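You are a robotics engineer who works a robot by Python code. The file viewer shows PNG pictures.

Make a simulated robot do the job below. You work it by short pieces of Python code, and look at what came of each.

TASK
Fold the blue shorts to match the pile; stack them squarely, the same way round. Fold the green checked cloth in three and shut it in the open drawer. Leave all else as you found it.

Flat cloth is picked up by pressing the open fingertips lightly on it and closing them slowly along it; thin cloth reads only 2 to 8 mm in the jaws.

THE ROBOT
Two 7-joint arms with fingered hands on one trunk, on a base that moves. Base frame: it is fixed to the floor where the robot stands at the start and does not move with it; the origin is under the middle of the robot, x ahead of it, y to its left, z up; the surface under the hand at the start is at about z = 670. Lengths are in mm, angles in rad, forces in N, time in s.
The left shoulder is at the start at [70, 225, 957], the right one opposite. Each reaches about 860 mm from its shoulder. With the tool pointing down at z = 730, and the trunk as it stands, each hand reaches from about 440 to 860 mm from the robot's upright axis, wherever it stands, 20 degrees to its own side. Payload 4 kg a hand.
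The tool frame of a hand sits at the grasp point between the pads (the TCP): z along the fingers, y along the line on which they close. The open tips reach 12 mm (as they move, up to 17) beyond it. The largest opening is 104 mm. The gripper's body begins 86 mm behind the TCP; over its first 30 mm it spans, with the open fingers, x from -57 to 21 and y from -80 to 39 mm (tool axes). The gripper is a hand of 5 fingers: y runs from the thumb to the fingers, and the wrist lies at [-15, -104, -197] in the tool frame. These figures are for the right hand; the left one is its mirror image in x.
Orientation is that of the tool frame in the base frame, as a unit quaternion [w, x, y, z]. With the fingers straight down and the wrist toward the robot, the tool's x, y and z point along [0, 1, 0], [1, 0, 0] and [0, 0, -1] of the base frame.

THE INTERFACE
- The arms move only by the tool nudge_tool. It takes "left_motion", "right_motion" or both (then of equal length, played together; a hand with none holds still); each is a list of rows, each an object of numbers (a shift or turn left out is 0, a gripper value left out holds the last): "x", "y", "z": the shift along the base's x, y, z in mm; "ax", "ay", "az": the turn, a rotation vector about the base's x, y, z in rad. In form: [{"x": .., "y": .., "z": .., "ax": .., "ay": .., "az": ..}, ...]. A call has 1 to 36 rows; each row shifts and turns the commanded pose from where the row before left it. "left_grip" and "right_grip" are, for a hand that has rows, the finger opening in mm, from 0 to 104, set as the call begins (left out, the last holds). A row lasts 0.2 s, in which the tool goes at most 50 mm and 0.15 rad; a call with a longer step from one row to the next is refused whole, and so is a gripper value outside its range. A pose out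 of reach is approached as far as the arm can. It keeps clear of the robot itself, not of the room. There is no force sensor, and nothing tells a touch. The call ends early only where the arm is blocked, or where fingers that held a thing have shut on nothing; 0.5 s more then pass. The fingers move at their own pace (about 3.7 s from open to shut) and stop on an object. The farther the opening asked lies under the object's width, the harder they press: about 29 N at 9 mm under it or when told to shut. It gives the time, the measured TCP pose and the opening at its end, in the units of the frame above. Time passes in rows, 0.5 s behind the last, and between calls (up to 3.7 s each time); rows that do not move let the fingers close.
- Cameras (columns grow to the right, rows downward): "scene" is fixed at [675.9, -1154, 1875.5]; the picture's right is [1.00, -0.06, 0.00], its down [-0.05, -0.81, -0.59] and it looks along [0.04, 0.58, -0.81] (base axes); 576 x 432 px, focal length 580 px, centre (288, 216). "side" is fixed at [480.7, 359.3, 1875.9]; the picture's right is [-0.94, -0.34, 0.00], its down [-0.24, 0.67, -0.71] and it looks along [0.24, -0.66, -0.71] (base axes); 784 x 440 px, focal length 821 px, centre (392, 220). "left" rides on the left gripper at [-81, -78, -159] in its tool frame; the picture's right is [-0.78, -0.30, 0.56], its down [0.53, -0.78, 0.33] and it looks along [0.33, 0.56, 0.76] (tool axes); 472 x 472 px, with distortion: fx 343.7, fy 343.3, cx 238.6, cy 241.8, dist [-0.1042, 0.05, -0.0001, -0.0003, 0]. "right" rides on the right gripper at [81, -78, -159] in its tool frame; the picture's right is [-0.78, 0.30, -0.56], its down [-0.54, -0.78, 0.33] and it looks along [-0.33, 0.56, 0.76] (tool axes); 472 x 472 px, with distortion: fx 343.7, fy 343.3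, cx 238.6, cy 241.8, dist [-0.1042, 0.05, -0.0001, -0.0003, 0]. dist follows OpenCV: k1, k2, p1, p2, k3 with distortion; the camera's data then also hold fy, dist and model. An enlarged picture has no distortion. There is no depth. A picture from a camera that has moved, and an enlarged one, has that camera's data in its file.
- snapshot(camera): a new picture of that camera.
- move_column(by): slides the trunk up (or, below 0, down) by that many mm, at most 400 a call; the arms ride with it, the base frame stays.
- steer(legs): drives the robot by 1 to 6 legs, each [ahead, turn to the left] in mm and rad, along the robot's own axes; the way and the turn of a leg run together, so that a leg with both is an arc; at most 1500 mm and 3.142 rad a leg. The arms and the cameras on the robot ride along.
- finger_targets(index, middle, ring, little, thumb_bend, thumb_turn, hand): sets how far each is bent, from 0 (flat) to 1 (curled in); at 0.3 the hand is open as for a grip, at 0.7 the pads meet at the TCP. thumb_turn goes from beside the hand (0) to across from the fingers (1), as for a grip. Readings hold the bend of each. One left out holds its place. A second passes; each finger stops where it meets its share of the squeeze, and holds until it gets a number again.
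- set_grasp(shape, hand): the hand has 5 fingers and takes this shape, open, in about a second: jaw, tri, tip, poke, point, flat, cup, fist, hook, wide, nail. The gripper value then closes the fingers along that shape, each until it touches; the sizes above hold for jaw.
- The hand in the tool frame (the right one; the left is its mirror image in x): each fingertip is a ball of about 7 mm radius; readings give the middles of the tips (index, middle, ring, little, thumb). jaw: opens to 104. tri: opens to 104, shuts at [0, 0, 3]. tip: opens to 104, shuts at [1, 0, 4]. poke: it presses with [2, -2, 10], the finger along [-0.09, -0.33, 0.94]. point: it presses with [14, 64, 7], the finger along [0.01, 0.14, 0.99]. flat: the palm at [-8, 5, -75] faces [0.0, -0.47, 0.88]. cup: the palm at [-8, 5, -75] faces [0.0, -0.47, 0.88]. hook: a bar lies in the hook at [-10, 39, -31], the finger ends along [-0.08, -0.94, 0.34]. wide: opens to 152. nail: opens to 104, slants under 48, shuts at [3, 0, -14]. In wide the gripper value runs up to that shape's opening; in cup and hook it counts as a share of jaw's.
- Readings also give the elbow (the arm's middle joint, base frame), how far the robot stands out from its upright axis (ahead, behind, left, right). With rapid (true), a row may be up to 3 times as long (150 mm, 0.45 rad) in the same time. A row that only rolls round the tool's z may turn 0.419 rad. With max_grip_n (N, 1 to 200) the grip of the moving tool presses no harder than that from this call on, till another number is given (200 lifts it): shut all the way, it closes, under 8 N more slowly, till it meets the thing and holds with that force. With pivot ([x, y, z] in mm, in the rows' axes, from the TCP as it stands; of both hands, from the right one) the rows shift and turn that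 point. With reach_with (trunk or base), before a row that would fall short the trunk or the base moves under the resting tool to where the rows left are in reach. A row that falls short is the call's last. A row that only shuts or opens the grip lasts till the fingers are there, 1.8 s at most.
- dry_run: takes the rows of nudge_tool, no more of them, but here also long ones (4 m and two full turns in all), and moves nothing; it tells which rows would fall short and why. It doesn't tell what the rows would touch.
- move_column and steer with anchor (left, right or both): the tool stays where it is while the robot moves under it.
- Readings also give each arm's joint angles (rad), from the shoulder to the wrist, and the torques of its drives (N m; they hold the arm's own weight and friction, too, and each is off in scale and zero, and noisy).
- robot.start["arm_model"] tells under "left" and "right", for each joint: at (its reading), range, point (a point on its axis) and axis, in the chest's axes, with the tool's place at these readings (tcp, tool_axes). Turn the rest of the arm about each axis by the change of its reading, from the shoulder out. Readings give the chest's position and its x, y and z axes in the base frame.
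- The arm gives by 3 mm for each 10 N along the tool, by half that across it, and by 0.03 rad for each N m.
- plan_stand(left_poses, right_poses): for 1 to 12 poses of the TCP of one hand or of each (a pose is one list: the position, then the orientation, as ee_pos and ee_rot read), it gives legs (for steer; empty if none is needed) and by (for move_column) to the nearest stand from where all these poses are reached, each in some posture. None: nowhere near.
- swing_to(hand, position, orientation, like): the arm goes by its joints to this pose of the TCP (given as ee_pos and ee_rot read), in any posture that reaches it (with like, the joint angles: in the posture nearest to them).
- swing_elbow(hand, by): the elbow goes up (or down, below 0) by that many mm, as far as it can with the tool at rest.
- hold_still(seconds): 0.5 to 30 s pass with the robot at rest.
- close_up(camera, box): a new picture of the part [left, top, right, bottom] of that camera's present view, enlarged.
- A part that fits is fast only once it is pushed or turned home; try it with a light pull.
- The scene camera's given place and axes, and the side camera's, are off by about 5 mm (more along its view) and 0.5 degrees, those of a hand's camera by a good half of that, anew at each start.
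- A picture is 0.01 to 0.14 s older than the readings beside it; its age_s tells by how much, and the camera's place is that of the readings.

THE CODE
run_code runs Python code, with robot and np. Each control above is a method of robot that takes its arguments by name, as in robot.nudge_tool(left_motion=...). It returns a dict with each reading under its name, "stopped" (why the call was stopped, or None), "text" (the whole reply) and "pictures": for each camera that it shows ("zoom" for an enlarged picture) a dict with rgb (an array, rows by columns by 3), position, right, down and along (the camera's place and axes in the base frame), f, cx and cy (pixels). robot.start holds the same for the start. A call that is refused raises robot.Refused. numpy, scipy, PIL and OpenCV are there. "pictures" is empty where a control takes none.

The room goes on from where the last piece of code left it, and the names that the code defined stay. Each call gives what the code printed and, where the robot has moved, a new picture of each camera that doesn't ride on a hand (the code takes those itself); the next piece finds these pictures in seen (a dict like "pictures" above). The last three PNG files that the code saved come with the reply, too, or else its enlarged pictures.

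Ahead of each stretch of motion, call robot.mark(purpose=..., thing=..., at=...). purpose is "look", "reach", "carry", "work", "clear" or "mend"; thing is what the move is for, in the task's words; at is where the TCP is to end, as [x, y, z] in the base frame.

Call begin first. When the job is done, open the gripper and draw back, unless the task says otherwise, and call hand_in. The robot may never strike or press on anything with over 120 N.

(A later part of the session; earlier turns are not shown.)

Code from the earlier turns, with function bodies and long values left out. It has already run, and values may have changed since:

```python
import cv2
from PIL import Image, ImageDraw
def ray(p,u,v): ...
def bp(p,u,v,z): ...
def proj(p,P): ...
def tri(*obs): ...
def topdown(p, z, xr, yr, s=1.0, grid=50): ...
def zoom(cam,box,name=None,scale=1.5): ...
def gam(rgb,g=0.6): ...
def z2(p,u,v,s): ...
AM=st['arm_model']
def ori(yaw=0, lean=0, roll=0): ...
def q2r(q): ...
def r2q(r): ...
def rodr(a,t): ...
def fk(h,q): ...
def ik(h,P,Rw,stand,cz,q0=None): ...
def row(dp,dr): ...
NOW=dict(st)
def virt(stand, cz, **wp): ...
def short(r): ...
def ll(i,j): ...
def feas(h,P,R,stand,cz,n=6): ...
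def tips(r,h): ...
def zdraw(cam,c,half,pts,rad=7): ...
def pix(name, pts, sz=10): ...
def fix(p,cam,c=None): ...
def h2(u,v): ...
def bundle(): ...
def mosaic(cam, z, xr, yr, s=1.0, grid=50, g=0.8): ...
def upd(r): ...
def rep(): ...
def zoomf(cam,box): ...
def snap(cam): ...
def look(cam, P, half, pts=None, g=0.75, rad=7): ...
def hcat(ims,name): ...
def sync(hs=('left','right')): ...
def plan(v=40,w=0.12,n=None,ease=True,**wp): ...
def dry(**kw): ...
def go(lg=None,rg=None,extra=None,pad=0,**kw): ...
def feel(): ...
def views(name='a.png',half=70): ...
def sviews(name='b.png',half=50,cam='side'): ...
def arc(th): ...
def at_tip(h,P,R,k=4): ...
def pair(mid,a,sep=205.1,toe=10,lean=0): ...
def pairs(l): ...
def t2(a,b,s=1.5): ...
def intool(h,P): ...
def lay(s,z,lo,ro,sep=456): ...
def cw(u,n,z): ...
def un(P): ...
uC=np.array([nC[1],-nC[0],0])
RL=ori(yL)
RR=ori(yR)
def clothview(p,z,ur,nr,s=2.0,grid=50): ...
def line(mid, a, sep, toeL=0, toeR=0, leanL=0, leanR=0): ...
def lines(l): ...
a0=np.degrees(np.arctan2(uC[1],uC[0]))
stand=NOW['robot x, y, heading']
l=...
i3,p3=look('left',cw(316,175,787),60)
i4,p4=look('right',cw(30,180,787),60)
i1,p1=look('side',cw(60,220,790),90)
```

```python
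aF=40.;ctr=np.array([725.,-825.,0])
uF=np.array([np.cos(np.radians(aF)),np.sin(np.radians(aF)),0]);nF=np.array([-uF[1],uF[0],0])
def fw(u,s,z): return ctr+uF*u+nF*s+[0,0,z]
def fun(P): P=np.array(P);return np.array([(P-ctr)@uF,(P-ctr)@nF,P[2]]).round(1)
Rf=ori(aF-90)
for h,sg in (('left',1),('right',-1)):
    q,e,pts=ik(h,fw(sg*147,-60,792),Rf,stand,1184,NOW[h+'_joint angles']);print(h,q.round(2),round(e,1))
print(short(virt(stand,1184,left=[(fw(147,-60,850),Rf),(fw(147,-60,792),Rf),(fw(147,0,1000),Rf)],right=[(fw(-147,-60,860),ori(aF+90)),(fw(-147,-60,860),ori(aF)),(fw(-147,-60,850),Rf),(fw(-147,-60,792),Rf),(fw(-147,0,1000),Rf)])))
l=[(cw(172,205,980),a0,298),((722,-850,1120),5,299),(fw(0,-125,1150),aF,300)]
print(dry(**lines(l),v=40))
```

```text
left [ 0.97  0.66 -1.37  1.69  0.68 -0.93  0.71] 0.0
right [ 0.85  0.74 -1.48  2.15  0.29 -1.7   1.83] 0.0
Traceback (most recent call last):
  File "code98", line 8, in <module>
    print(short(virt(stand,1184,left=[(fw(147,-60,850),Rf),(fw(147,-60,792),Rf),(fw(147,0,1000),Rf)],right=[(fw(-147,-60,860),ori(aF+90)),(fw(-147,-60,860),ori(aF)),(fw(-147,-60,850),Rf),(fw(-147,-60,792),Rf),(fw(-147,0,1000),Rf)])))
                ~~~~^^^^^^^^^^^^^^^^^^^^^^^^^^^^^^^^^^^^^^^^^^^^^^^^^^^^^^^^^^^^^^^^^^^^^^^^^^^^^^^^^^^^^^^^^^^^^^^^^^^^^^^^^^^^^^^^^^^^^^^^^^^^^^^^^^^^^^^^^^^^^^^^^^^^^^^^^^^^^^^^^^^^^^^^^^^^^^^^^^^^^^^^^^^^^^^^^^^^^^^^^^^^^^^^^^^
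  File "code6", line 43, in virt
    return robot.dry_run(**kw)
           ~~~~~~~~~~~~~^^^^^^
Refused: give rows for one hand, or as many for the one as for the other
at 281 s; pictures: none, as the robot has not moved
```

```python
print(AM['right']['range'])
for a_ in (30,40,50):
    u_=np.array([np.cos(np.radians(a_)),np.sin(np.radians(a_)),0]);n_=np.array([-u_[1],u_[0],0])
    f_=lambda u,s,z: ctr+u_*u+n_*s+[0,0,z]
    R_=ori(a_-90)
    print(a_,short(virt(stand,1184,right=[(f_(-147,-120,1150),ori(a_+90)),(f_(-147,85,950),ori(a_+90)),(f_(-147,-80,800),ori(a_+90,15)),(f_(-147,-80,860),ori(a_+90)),(f_(-147,-60,860),ori(a_)),(f_(-147,-60,850),R_),(f_(-147,-60,792),R_),(f_(-147,0,1000),R_)])))
l=[(cw(172,205,980),a0,298),((722,-850,1120),5,299),(fw(0,-125,1150),aF,300)]
print(dry(**lines(l),v=40))
```

```text
[[-1.15192, 2.96706], [-0.40143, 2.56563], [-2.56563, 2.56563], [0.03491, 2.51327], [-2.86234, 2.86234], [-2.00713, 2.00713], [-3.00197, 3.00197]]
30 every row is in reach
40 every row is in reach
50 every row is in reach
dry 14 rows: every row is in reach
True
at 281 s; pictures: scene, side
```

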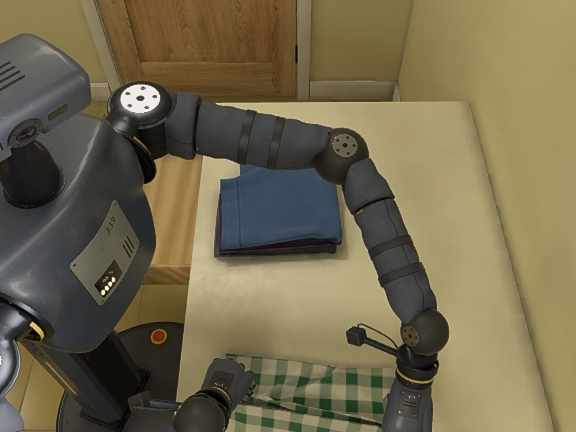

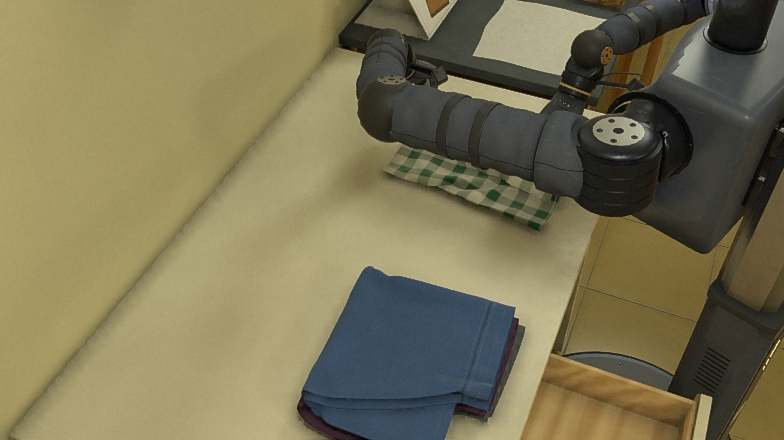

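```python
ctr=np.array([745.,-790.,0])
print(short(virt(stand,1184,right=[(fw(-147,-120,1150),ori(aF+90)),(fw(-147,85,950),ori(aF+90)),(fw(-147,-80,800),ori(aF+90,15)),(fw(-147,-80,860),ori(aF+90)),(fw(-147,-60,860),ori(aF)),(fw(-147,-60,850),Rf),(fw(-147,-60,792),Rf),(fw(-147,0,1000),Rf)])))
print(short(virt(stand,1184,**lines([(fw(0,-125,1150),aF,300),(fw(0,90,950),aF,300),(fw(0,-80,800),aF,300)]))))
l=[(cw(172,205,980),a0,298),((730,-850,1120),5,299),(fw(0,-135,1150),aF,300)]
if dry(**lines(l),v=40):
    robot.mark(purpose='work',thing='green checked cloth',at=[float(v) for v in fw(150,-135,1150)])
    go(**lines(l),v=35,w=.1,pad=2)
    rep()
    i1,p1=look('side',fw(0,-135,980),240);i2,p2=look('scene',fw(0,-135,900),240);hcat([i1,i2],'a.png')
    pl=snap('left');pr=snap('right')
    hcat([Image.fromarray(gam(pl['rgb'],.75)).resize((800,800),Image.BICUBIC),Image.fromarray(gam(pr['rgb'],.75)).resize((800,800),Image.BICUBIC)],'b.png')
```

```text
every row is in reach
every row is in reach
dry 14 rows: every row is in reach
left at [946.3, -798.5, 1150.3] err [-0.4 -1.5  0.3] rot 0.3 w 0.0
right at [717.4, -988.0, 1150.9] err [0.5 1.8 0.9] rot 0.5 w 0.0
t 285.1 base [321.7, -641.3, -0.414] chest [322.1, -641.6, 1184.5]
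left [946.3, -798.5, 1150.3] [0.002, 0.94, 0.342, -0.002] w 0.0 q [2.239, 0.494, -2.117, 1.436, 1.946, -0.873, 0.384] elbow [753.0, -430.0, 1362.0]
right [717.4, -988.0, 1150.9] [0.002, -0.345, 0.938, 0.002] w 0.0 q [1.873, 0.504, -1.578, 1.164, 2.416, -2.011, -1.784] elbow [500.0, -1120.0, 1273.0]
at 288 s; pictures: scene, side, a.png, b.png
```

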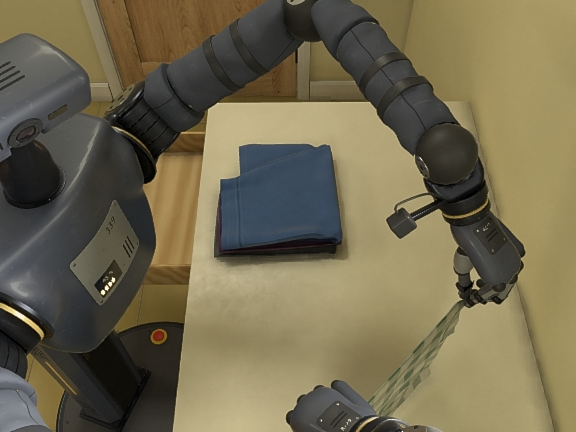

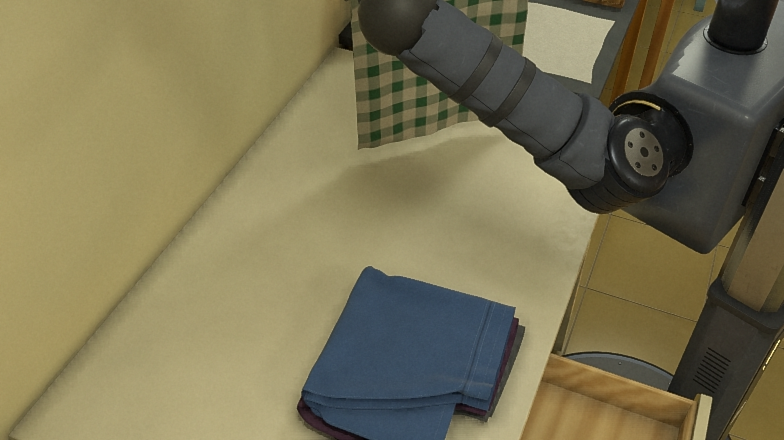

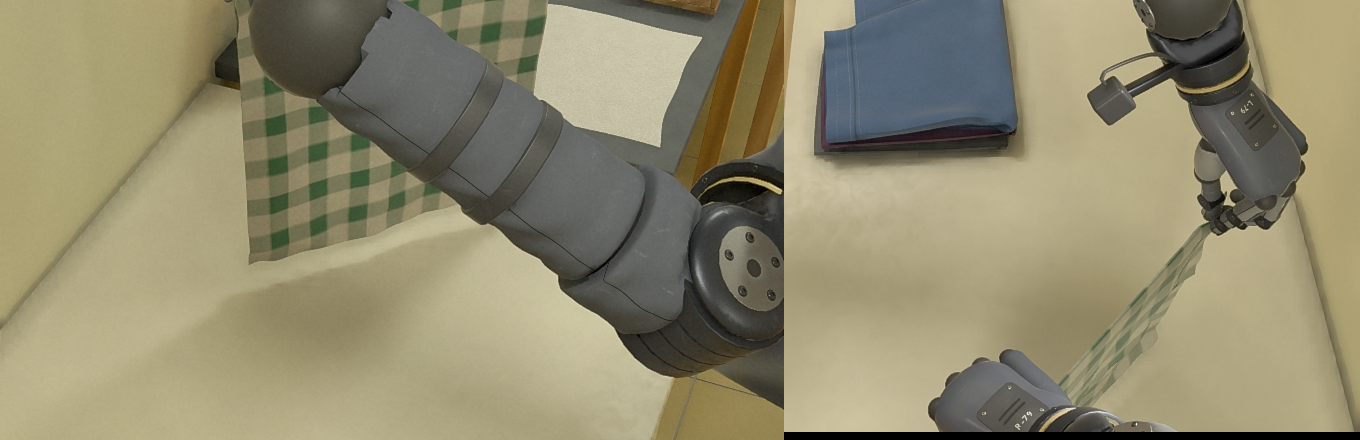

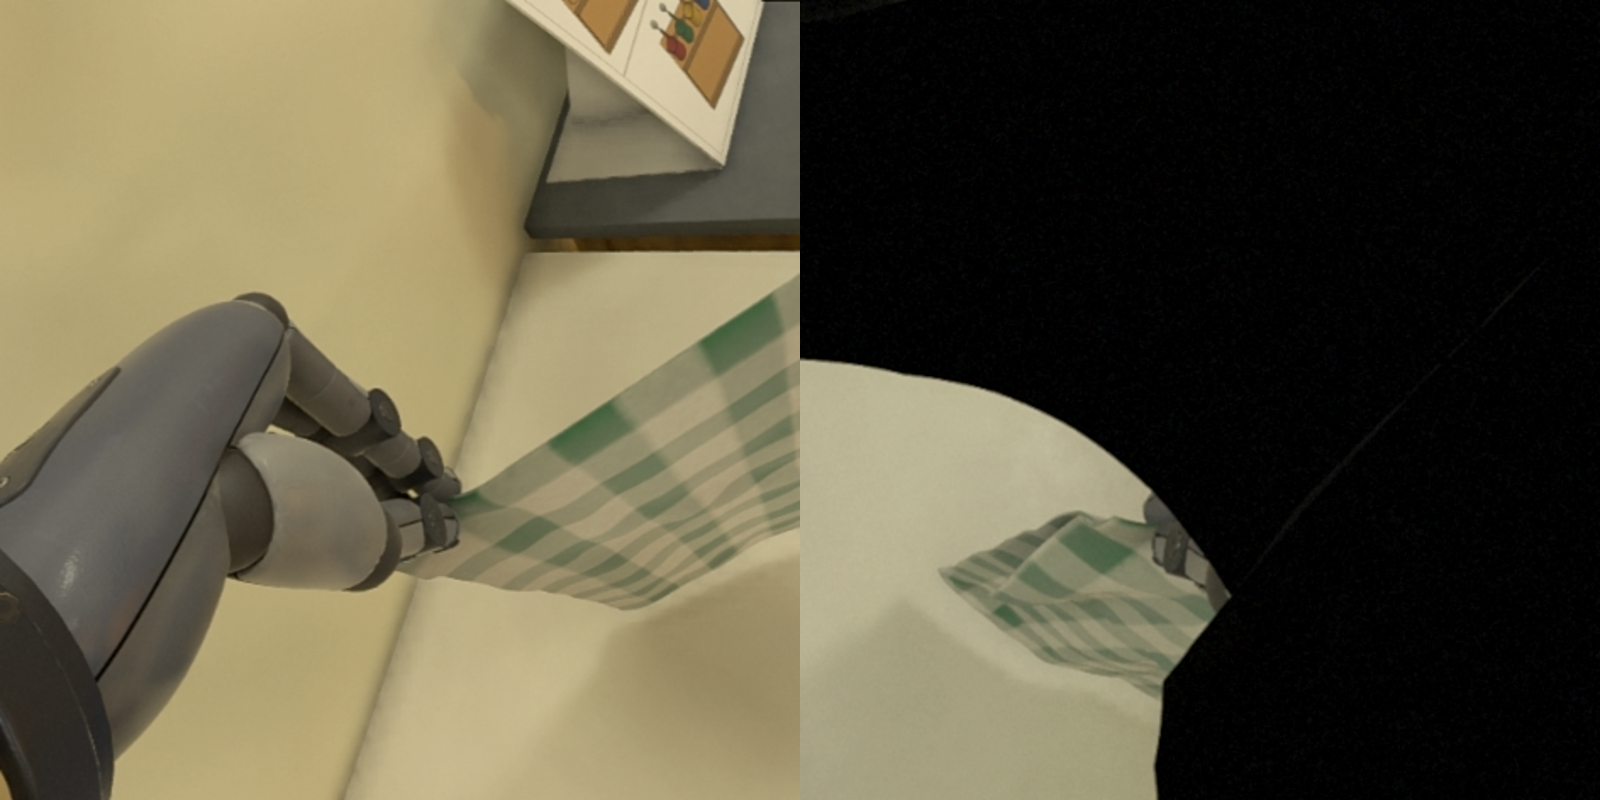

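```python
def planeview(p,s0,ur,zr,s=2.0,grid=50):
    us=np.arange(ur[1],ur[0],-1/s);zs=np.arange(zr[1],zr[0],-1/s)
    U_,Z_=np.meshgrid(us,zs)
    P=ctr[None,:]+U_.ravel()[:,None]*uF+s0*nF+Z_.ravel()[:,None]*np.array([0,0,1.])
    uv=proj(p,P).reshape(U_.shape+(2,)).astype(np.float32);uv=np.nan_to_num(uv,nan=-100)
    im=Image.fromarray(cv2.remap(np.ascontiguousarray(gam(p['rgb'],.75)),uv[...,0],uv[...,1],cv2.INTER_CUBIC)).convert('RGB')
    d=ImageDraw.Draw(im,'RGBA')
    for z in range(int(np.ceil(zr[0]/grid)*grid),int(zr[1])+1,grid):
        r=(zr[1]-z)*s;d.line([(0,r),(im.width,r)],fill=(255,0,0,70));d.text((2,r-11),str(z),fill=(255,0,0,255))
    for u in range(int(np.ceil(ur[0]/grid)*grid),int(ur[1])+1,grid):
        c=(ur[1]-u)*s;d.line([(c,0),(c,im.height)],fill=(255,0,0,70));d.text((c+2,2),str(u),fill=(255,0,0,255))
    return im
i1,p1=look('side',fw(0,-135,930),170)
i3,p3=look('left',fw(60,-135,830),160);i4,p4=look('right',fw(-140,-135,900),110)
hcat([planeview(p1,-133,(-210,210),(780,1160)),i3.resize((760,760),Image.BICUBIC)],'a.png')
i2,p2=look('scene',fw(60,-135,950),110)
hcat([i4.resize((760,760),Image.BICUBIC),i2.resize((1013,760),Image.BICUBIC)],'b.png')
```

```text
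at 288 s; pictures: a.png, b.png
```

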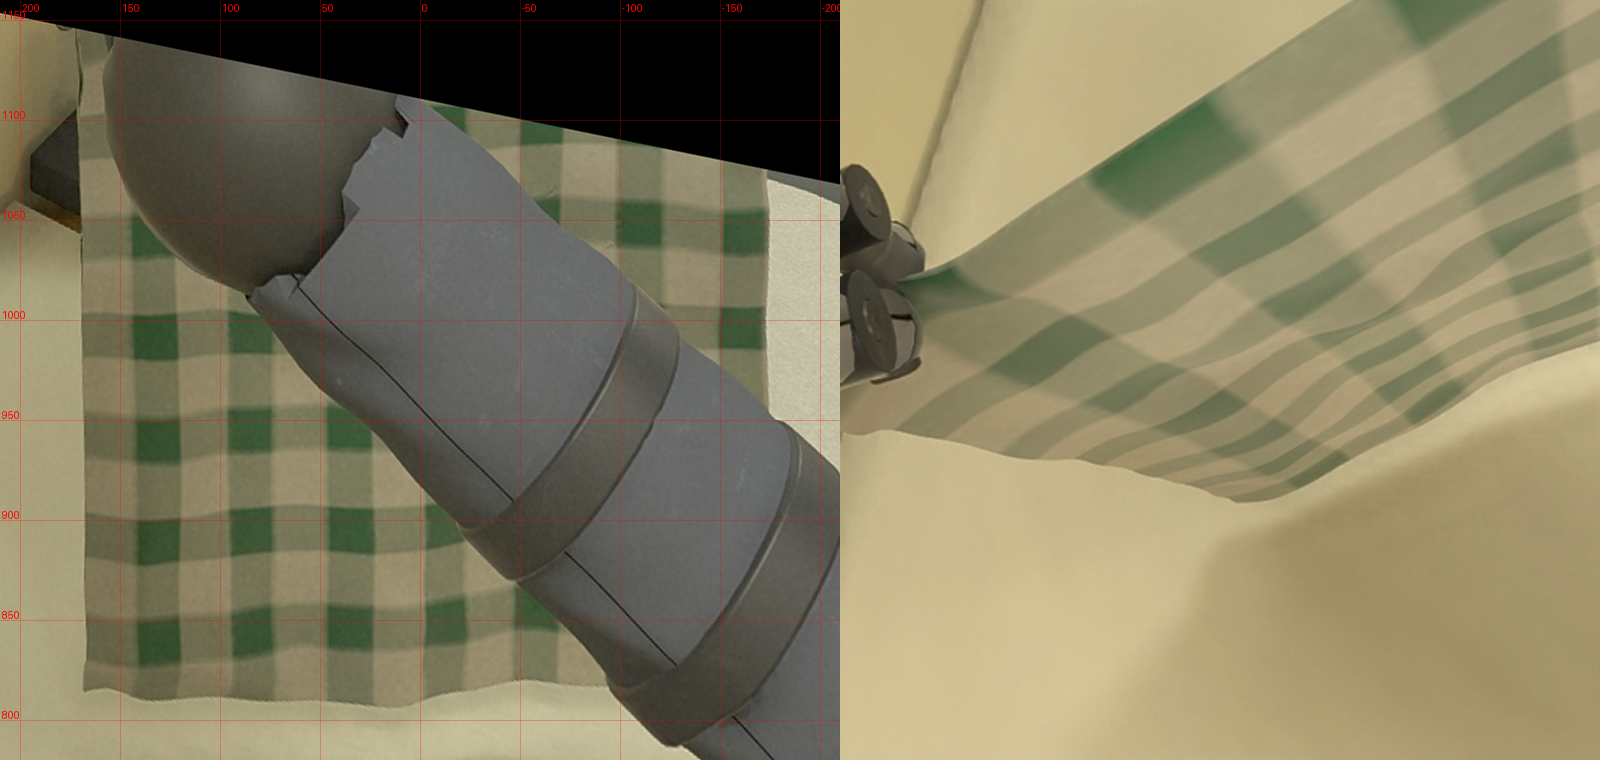

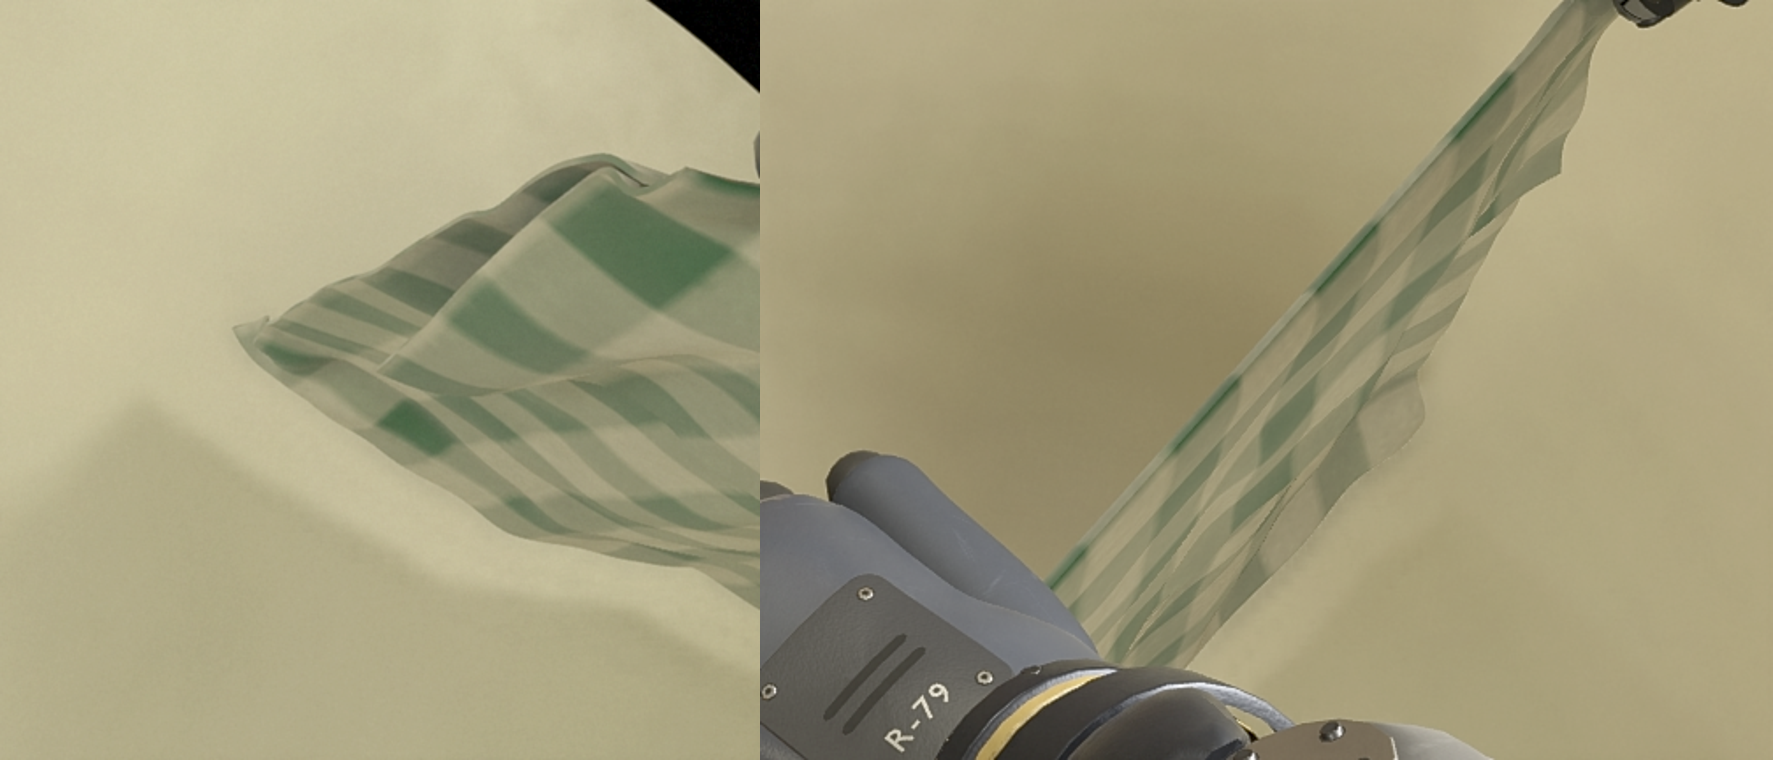

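```python
l=[(fw(0,-116,1120),aF,300),(fw(0,-55,1080),aF,300),(fw(0,62,963),aF,300)]
robot.mark(purpose='work',thing='green checked cloth',at=[float(v) for v in fw(150,62,963)])
go(**lines(l),v=22,pad=1)
rep()
def fview(p,z,ur=(-220,220),sr=(-200,140),s=1.8,grid=50):
    us=np.arange(ur[1],ur[0],-1/s);ss=np.arange(sr[0],sr[1],1/s)
    U_,S_=np.meshgrid(us,ss)
    P=ctr[None,:]+U_.ravel()[:,None]*uF+S_.ravel()[:,None]*nF+np.array([0,0,z])
    uv=proj(p,P).reshape(U_.shape+(2,)).astype(np.float32);uv=np.nan_to_num(uv,nan=-100)
    im=Image.fromarray(cv2.remap(np.ascontiguousarray(gam(p['rgb'],.75)),uv[...,0],uv[...,1],cv2.INTER_CUBIC)).convert('RGB')
    d=ImageDraw.Draw(im,'RGBA')
    for z_ in range(int(np.ceil(sr[0]/grid)*grid),int(sr[1])+1,grid):
        r=(z_-sr[0])*s;d.line([(0,r),(im.width,r)],fill=(255,0,0,70));d.text((2,r-11),str(z_),fill=(255,0,0,255))
    for u in range(int(np.ceil(ur[0]/grid)*grid),int(ur[1])+1,grid):
        c=(ur[1]-u)*s;d.line([(c,0),(c,im.height)],fill=(255,0,0,70));d.text((c+2,2),str(u),fill=(255,0,0,255))
    return im
i1,p1=look('side',fw(0,0,830),180);i2,p2=look('scene',fw(40,0,830),180)
hcat([i1,i2],'a.png')
pl=snap('left');pr=snap('right')
hcat([Image.fromarray(gam(pl['rgb'],.75)).resize((800,800),Image.BICUBIC),Image.fromarray(gam(pr['rgb'],.75)).resize((800,800),Image.BICUBIC)],'b.png')
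hcat([fview(p2,782),fview(pl,782)],'c.png')
```

```text
left at [819.2, -648.1, 963.3] err [-0.9 -2.   0.3] rot 0.4 w 0.0
right at [591.4, -838.2, 963.6] err [1.2 0.7 0.6] rot 0.3 w 0.0
t 291.4 base [321.7, -641.3, -0.414] chest [321.8, -642.1, 1184.4]
left [819.2, -648.1, 963.3] [0.003, 0.94, 0.342, -0.002] w 0.0 q [1.979, 1.119, -2.129, 2.281, 1.073, -0.84, 0.906] elbow [730.0, -258.0, 1238.0]
right [591.4, -838.2, 963.6] [0.001, -0.344, 0.939, 0.0] w 0.0 q [1.635, 0.63, -1.721, 2.014, 2.213, -1.309, -1.429] elbow [479.0, -1151.0, 1199.0]
at 292 s; pictures: scene, side, a.png, b.png, c.png
```

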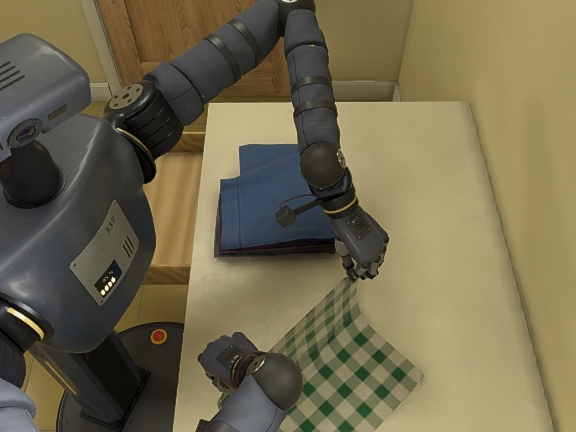

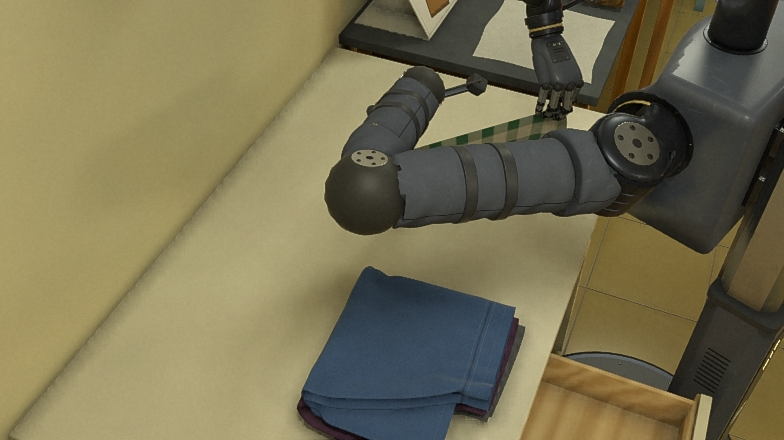

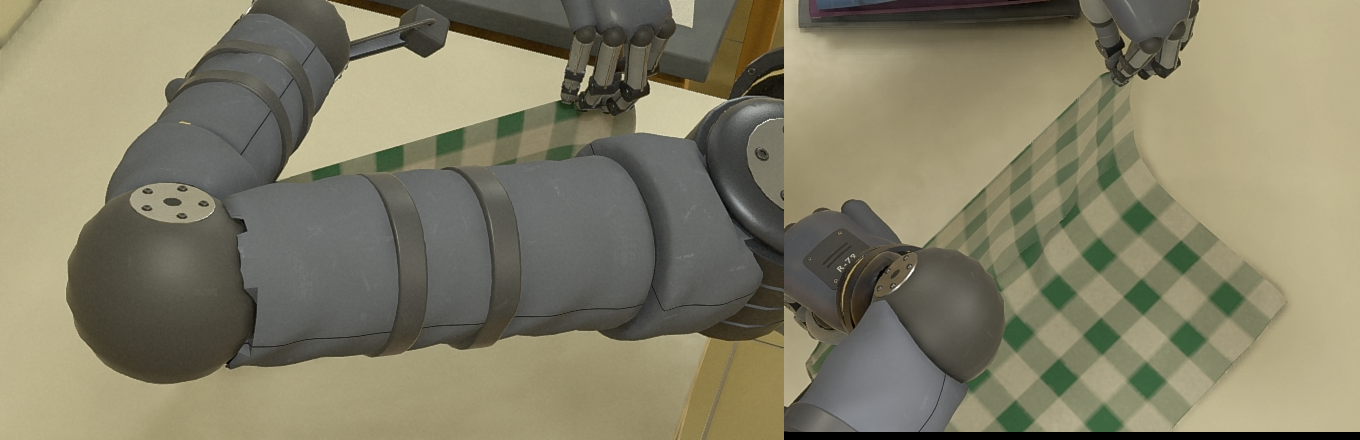

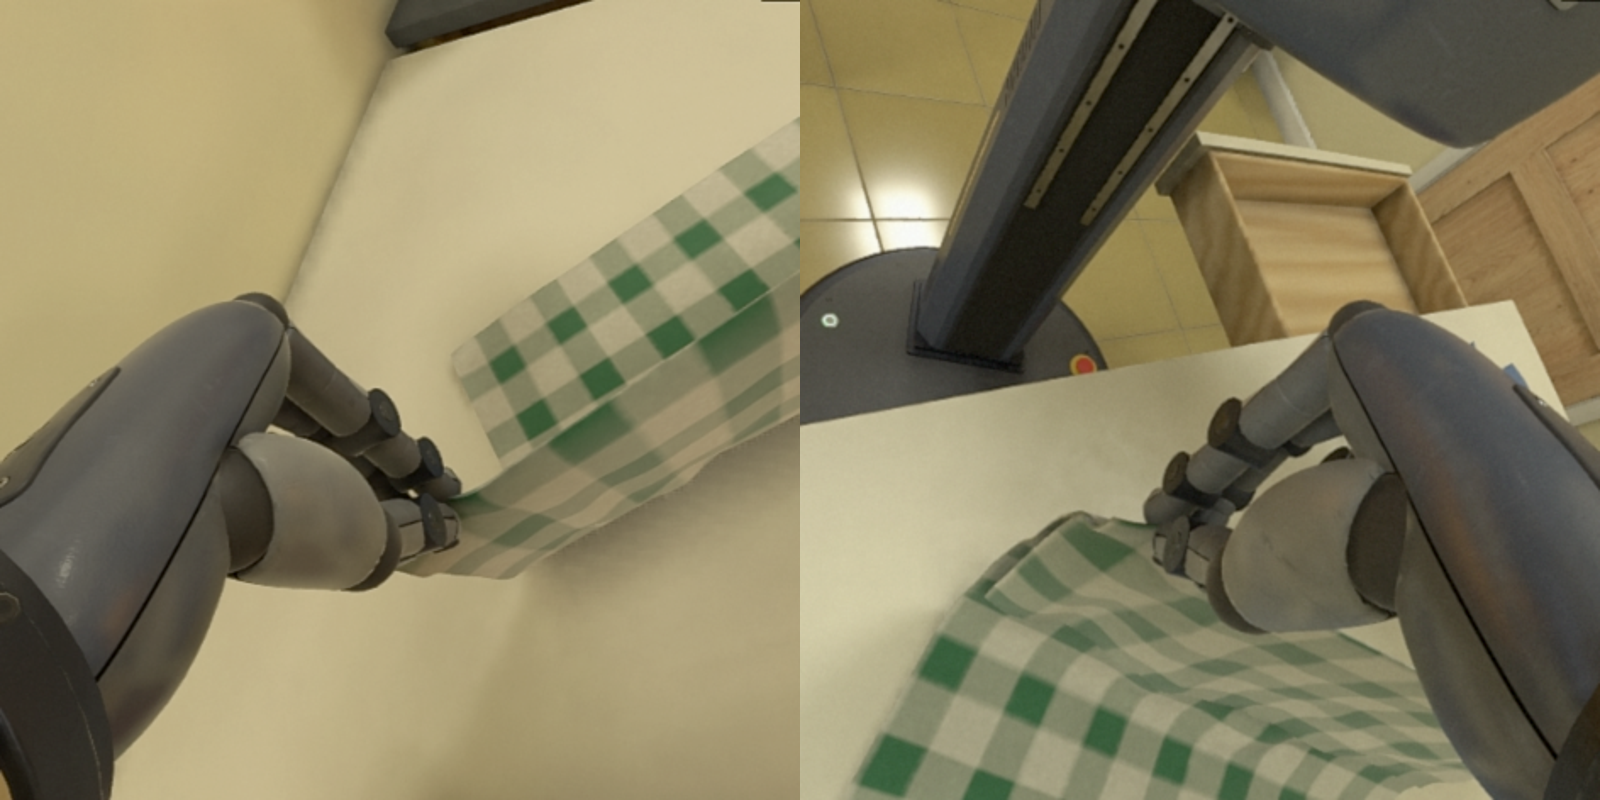

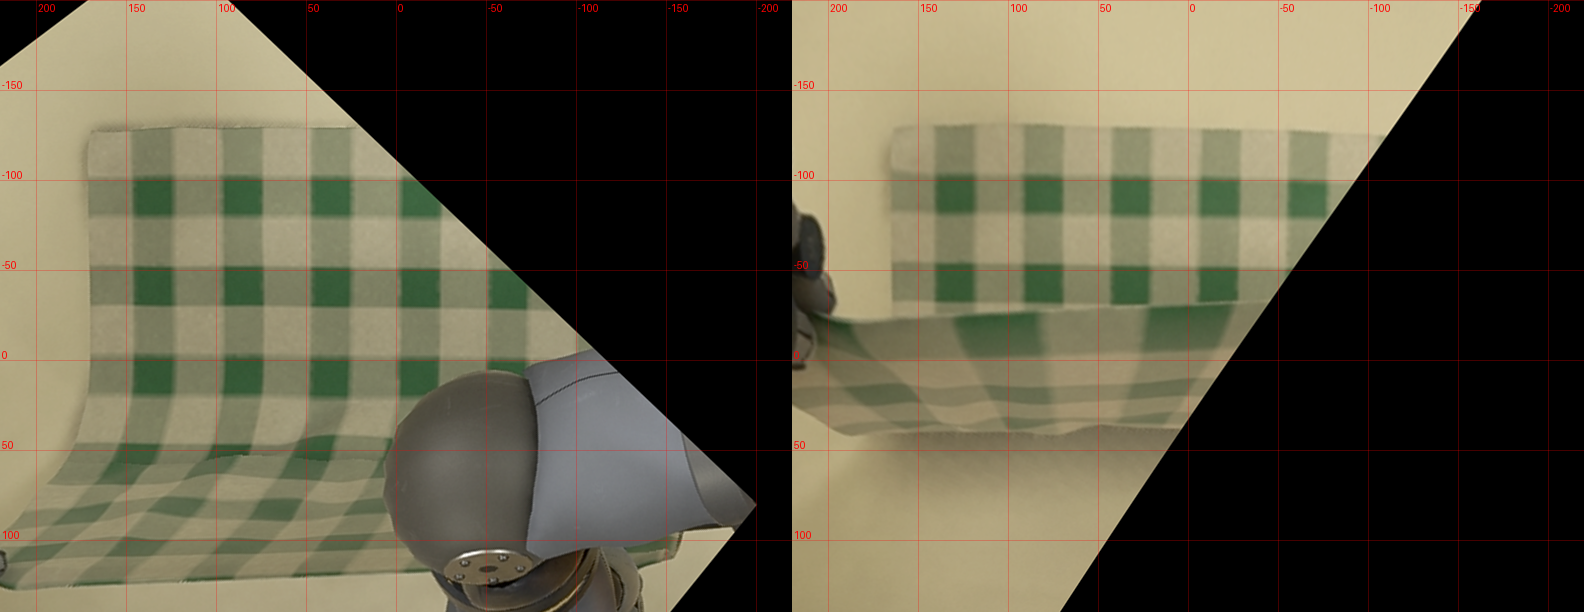

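```python
aG=aF-1.2
l=[(fw(0,42,960),aF-.4,300),(fw(0,26,949),aF-.8,300),(fw(0,-16,918),aG,300)]
robot.mark(purpose='work',thing='green checked cloth',at=[float(v) for v in fw(150,-121,800)])
go(**lines(l),v=15,pad=1)
i2,p2=look('scene',fw(120,10,820),90);i4,p4=look('right',fw(-130,10,810),90)
hcat([i2.resize((1013,760),Image.BICUBIC),i4.resize((760,760),Image.BICUBIC)],'a.png')
```

```text
left at [871.7, -710.1, 917.5] err [-0.5 -1.8 -0.5] rot 0.4 w 0.0
right at [639.9, -895.0, 919.0] err [1.5 1.2 1. ] rot 0.4 w 0.0
at 294 s; pictures: scene, side, a.png
```

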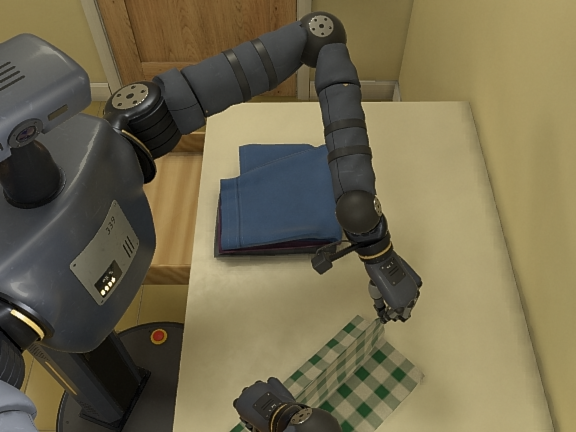

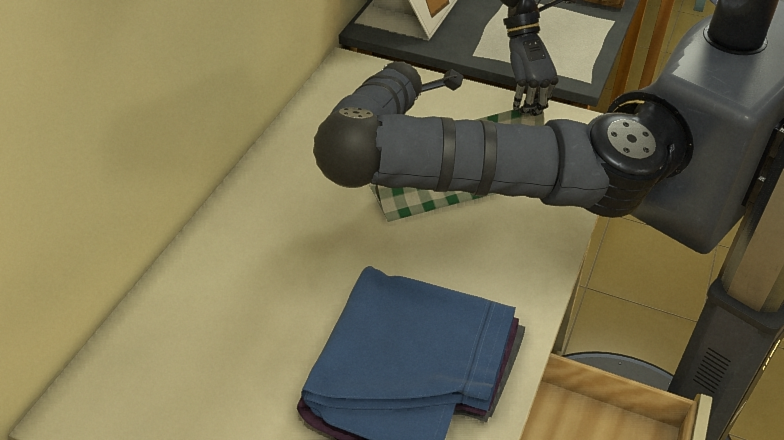

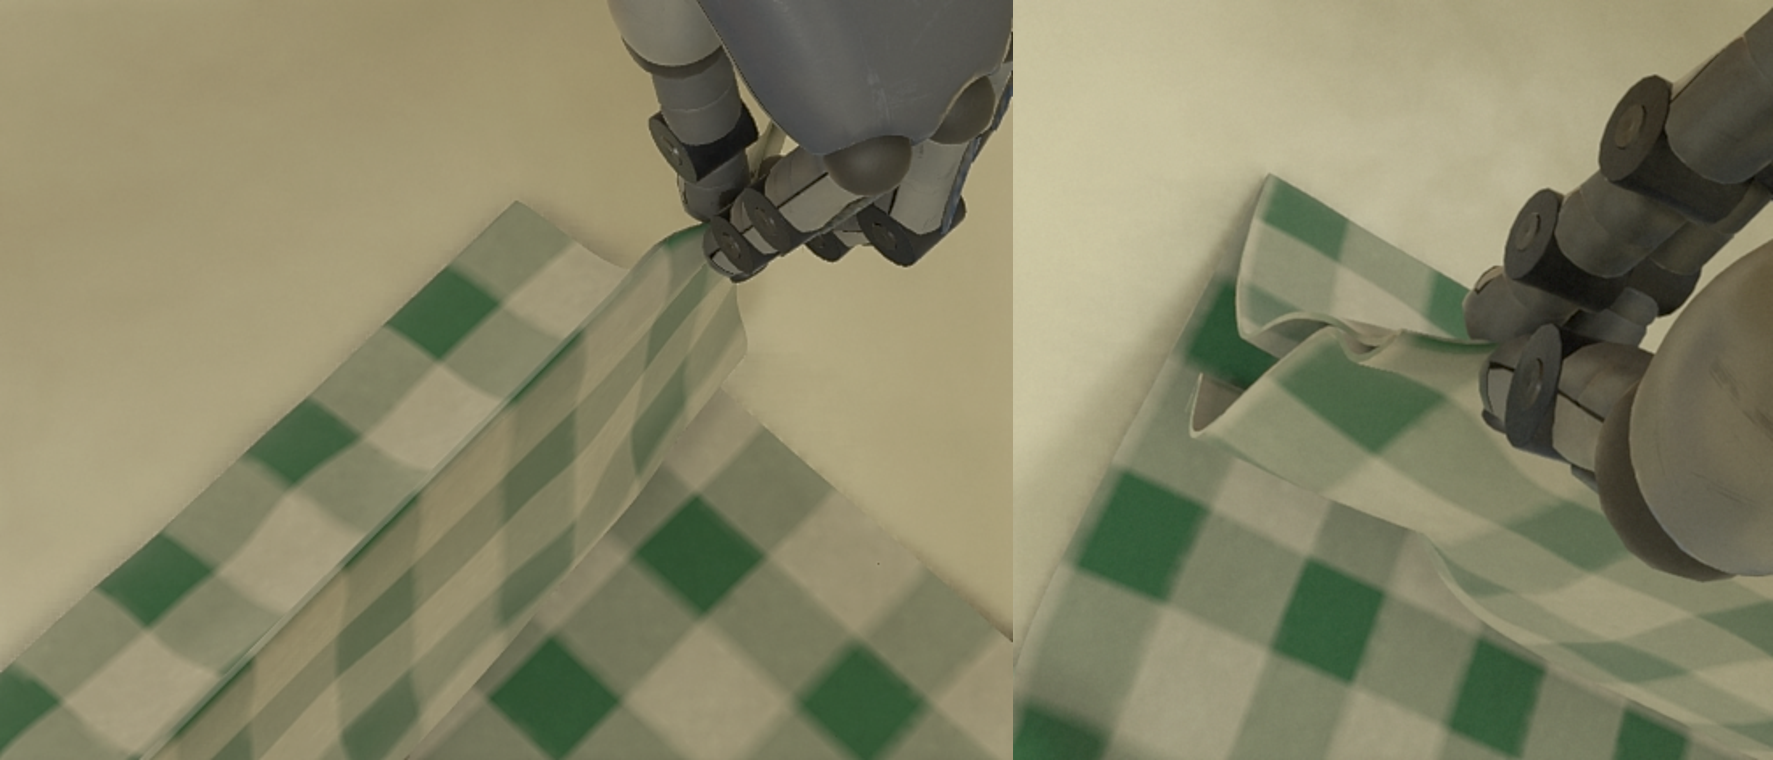

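```python
k=472/760
print('inner corner',fun(bp(p4,(1200-1013)*k,375*k,784)),'foot',fun(bp(p4,(1193-1013)*k,435*k,800)),'fold near',fun(bp(p4,(1270-1013)*k,175*k,787)))
k2=576/1013
print('fold far',fun(bp(p2,517*k2,202*k2,786)),'fold mid',fun(bp(p2,0,670*k2,786)))
i3,p3=look('left',fw(140,10,800),80);i4,p4b=look('right',fw(-150,5,795),45)
hcat([i3.resize((760,760),Image.BICUBIC),i4.resize((760,760),Image.BICUBIC)],'a.png')
i1,p1=look('side',fw(140,0,810),70);i2,p2=look('scene',fw(150,0,810),60)
hcat([i1,i2],'b.png')
```

```text
inner corner [-166.7   -4.7  784. ] foot [-165.5  -21.5  800. ] fold near [-174.5   47.4  787. ]
fold far [169.2  47.5 786. ] fold mid [ -3.5  49.9 786. ]
at 294 s; pictures: a.png, b.png
```

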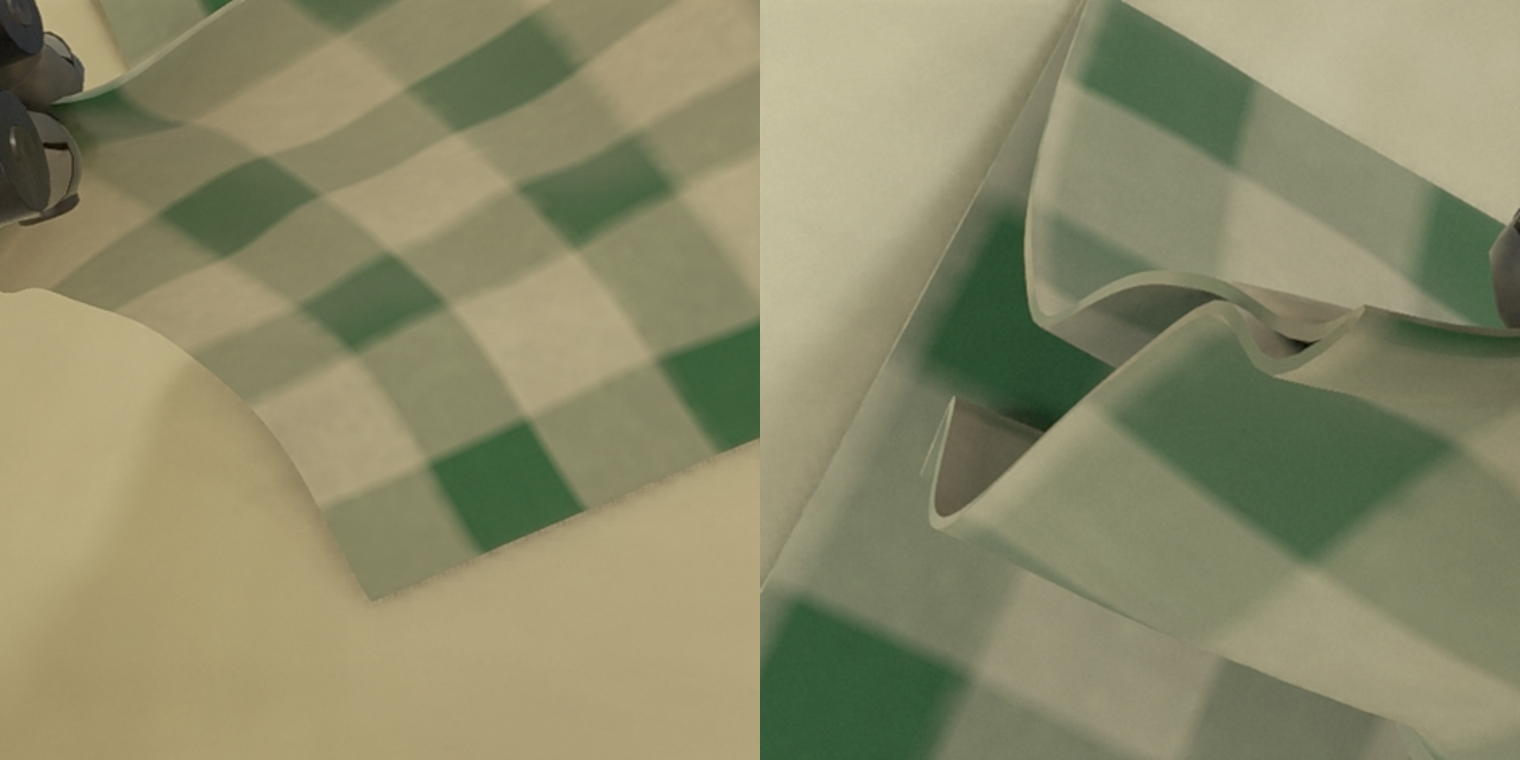

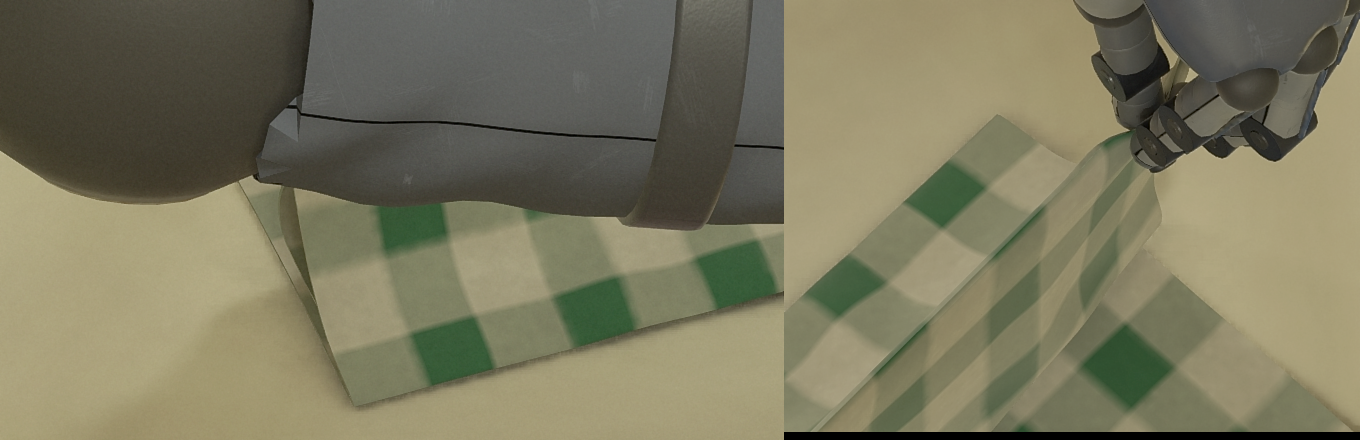

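```python
robot.mark(purpose='mend',thing='green checked cloth',at=[float(v) for v in fw(150,52,962)])
l=[(fw(0,20,953),aG,300),(fw(0,52,962),aG,300)]
go(**lines(l),v=18,pad=1)
i4,p4=look('right',fw(-140,35,800),65);i2,p2=look('scene',fw(110,35,810),80)
hcat([i2.resize((1013,760),Image.BICUBIC),i4.resize((760,760),Image.BICUBIC)],'a.png')
```

```text
left at [828.0, -657.7, 961.3] err [-0.5 -1.5 -0.7] rot 0.4 w 0.0
right at [596.3, -843.4, 963.0] err [1.6 0.8 1. ] rot 0.4 w 0.0
at 297 s; pictures: scene, side, a.png
```

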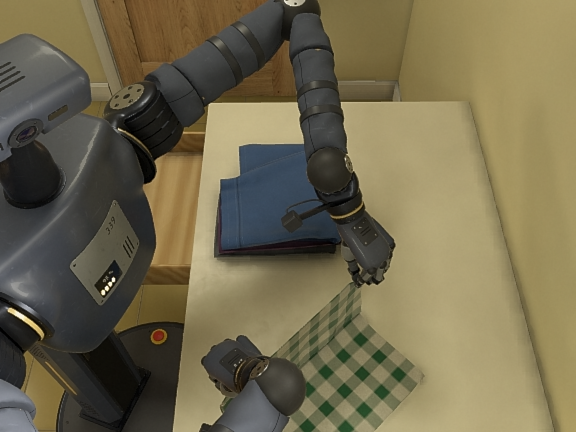

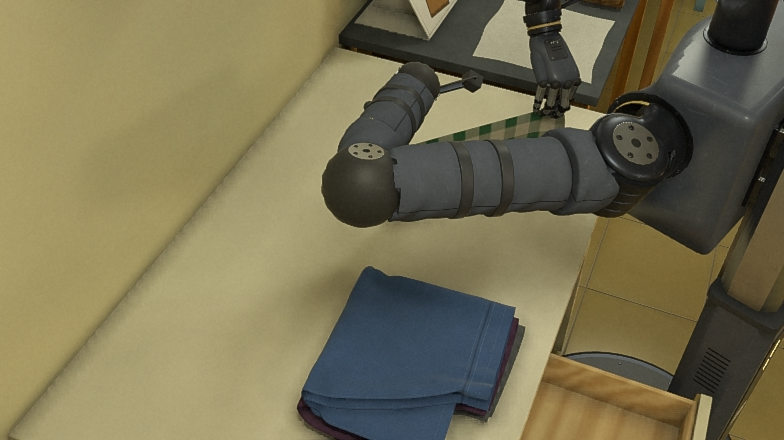

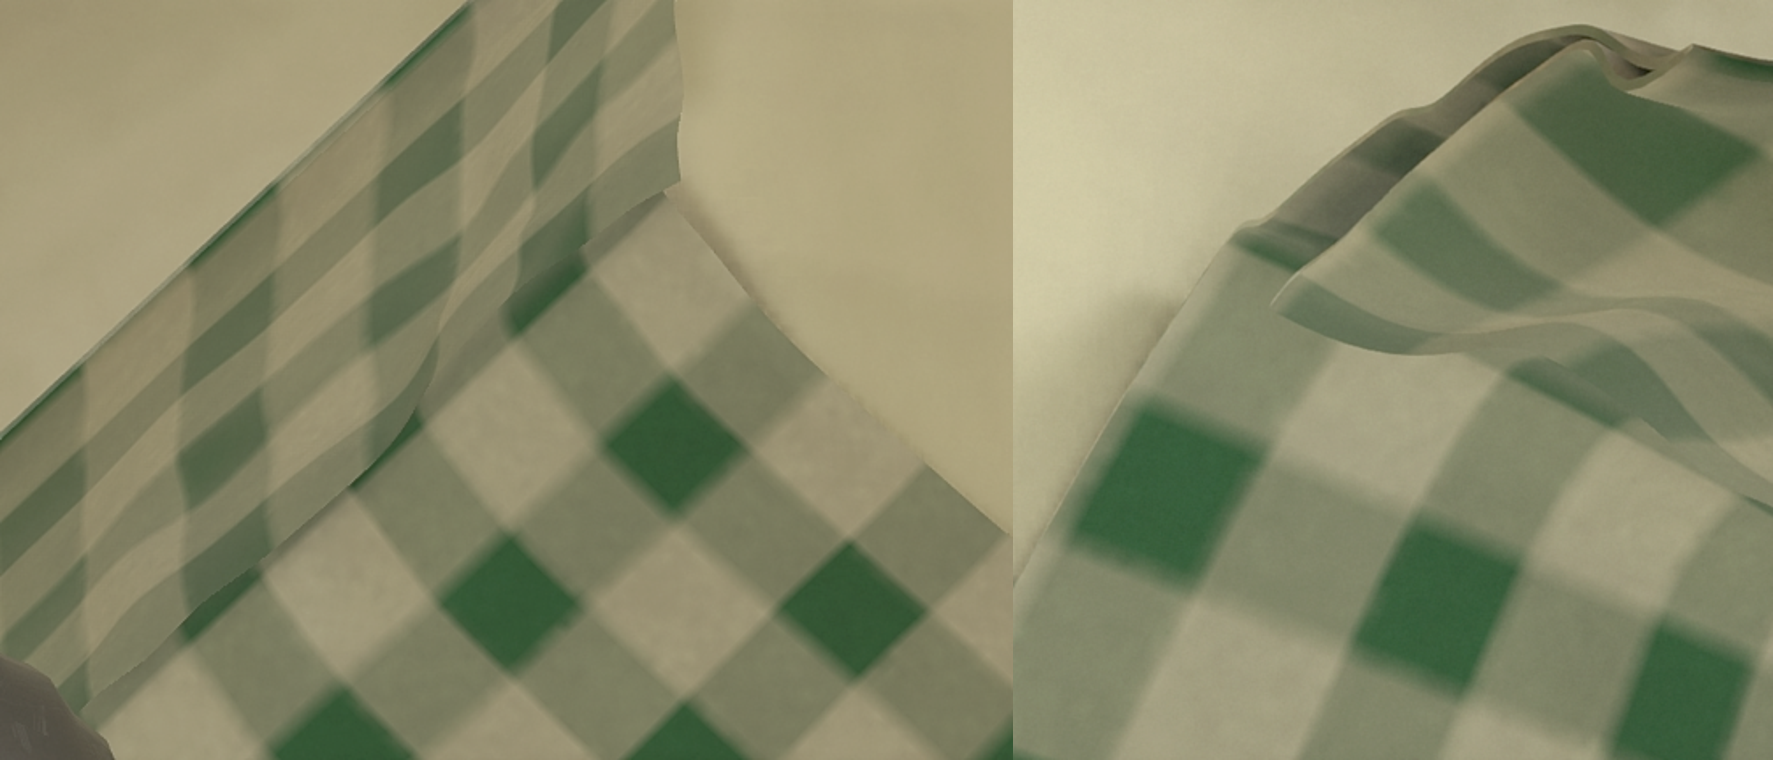

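```python
robot.mark(purpose='work',thing='green checked cloth',at=[float(v) for v in fw(150,-118,800)])
l=[(fw(0,46,951),aG,300),(fw(0,32,946),aG,300),(fw(0,10,942),aG,300)]
go(**lines(l),v=10,pad=1,ease=False)
i4,p4=look('right',fw(-140,20,800),65);i2,p2=look('scene',fw(110,20,810),80)
hcat([i2.resize((1013,760),Image.BICUBIC),i4.resize((760,760),Image.BICUBIC)],'a.png')
```

```text
left at [854.7, -689.6, 942.1] err [-0.8 -1.3  0.1] rot 0.4 w 0.0
right at [622.7, -875.0, 942.5] err [1.  1.3 0.5] rot 0.4 w 0.0
at 300 s; pictures: scene, side, a.png
```

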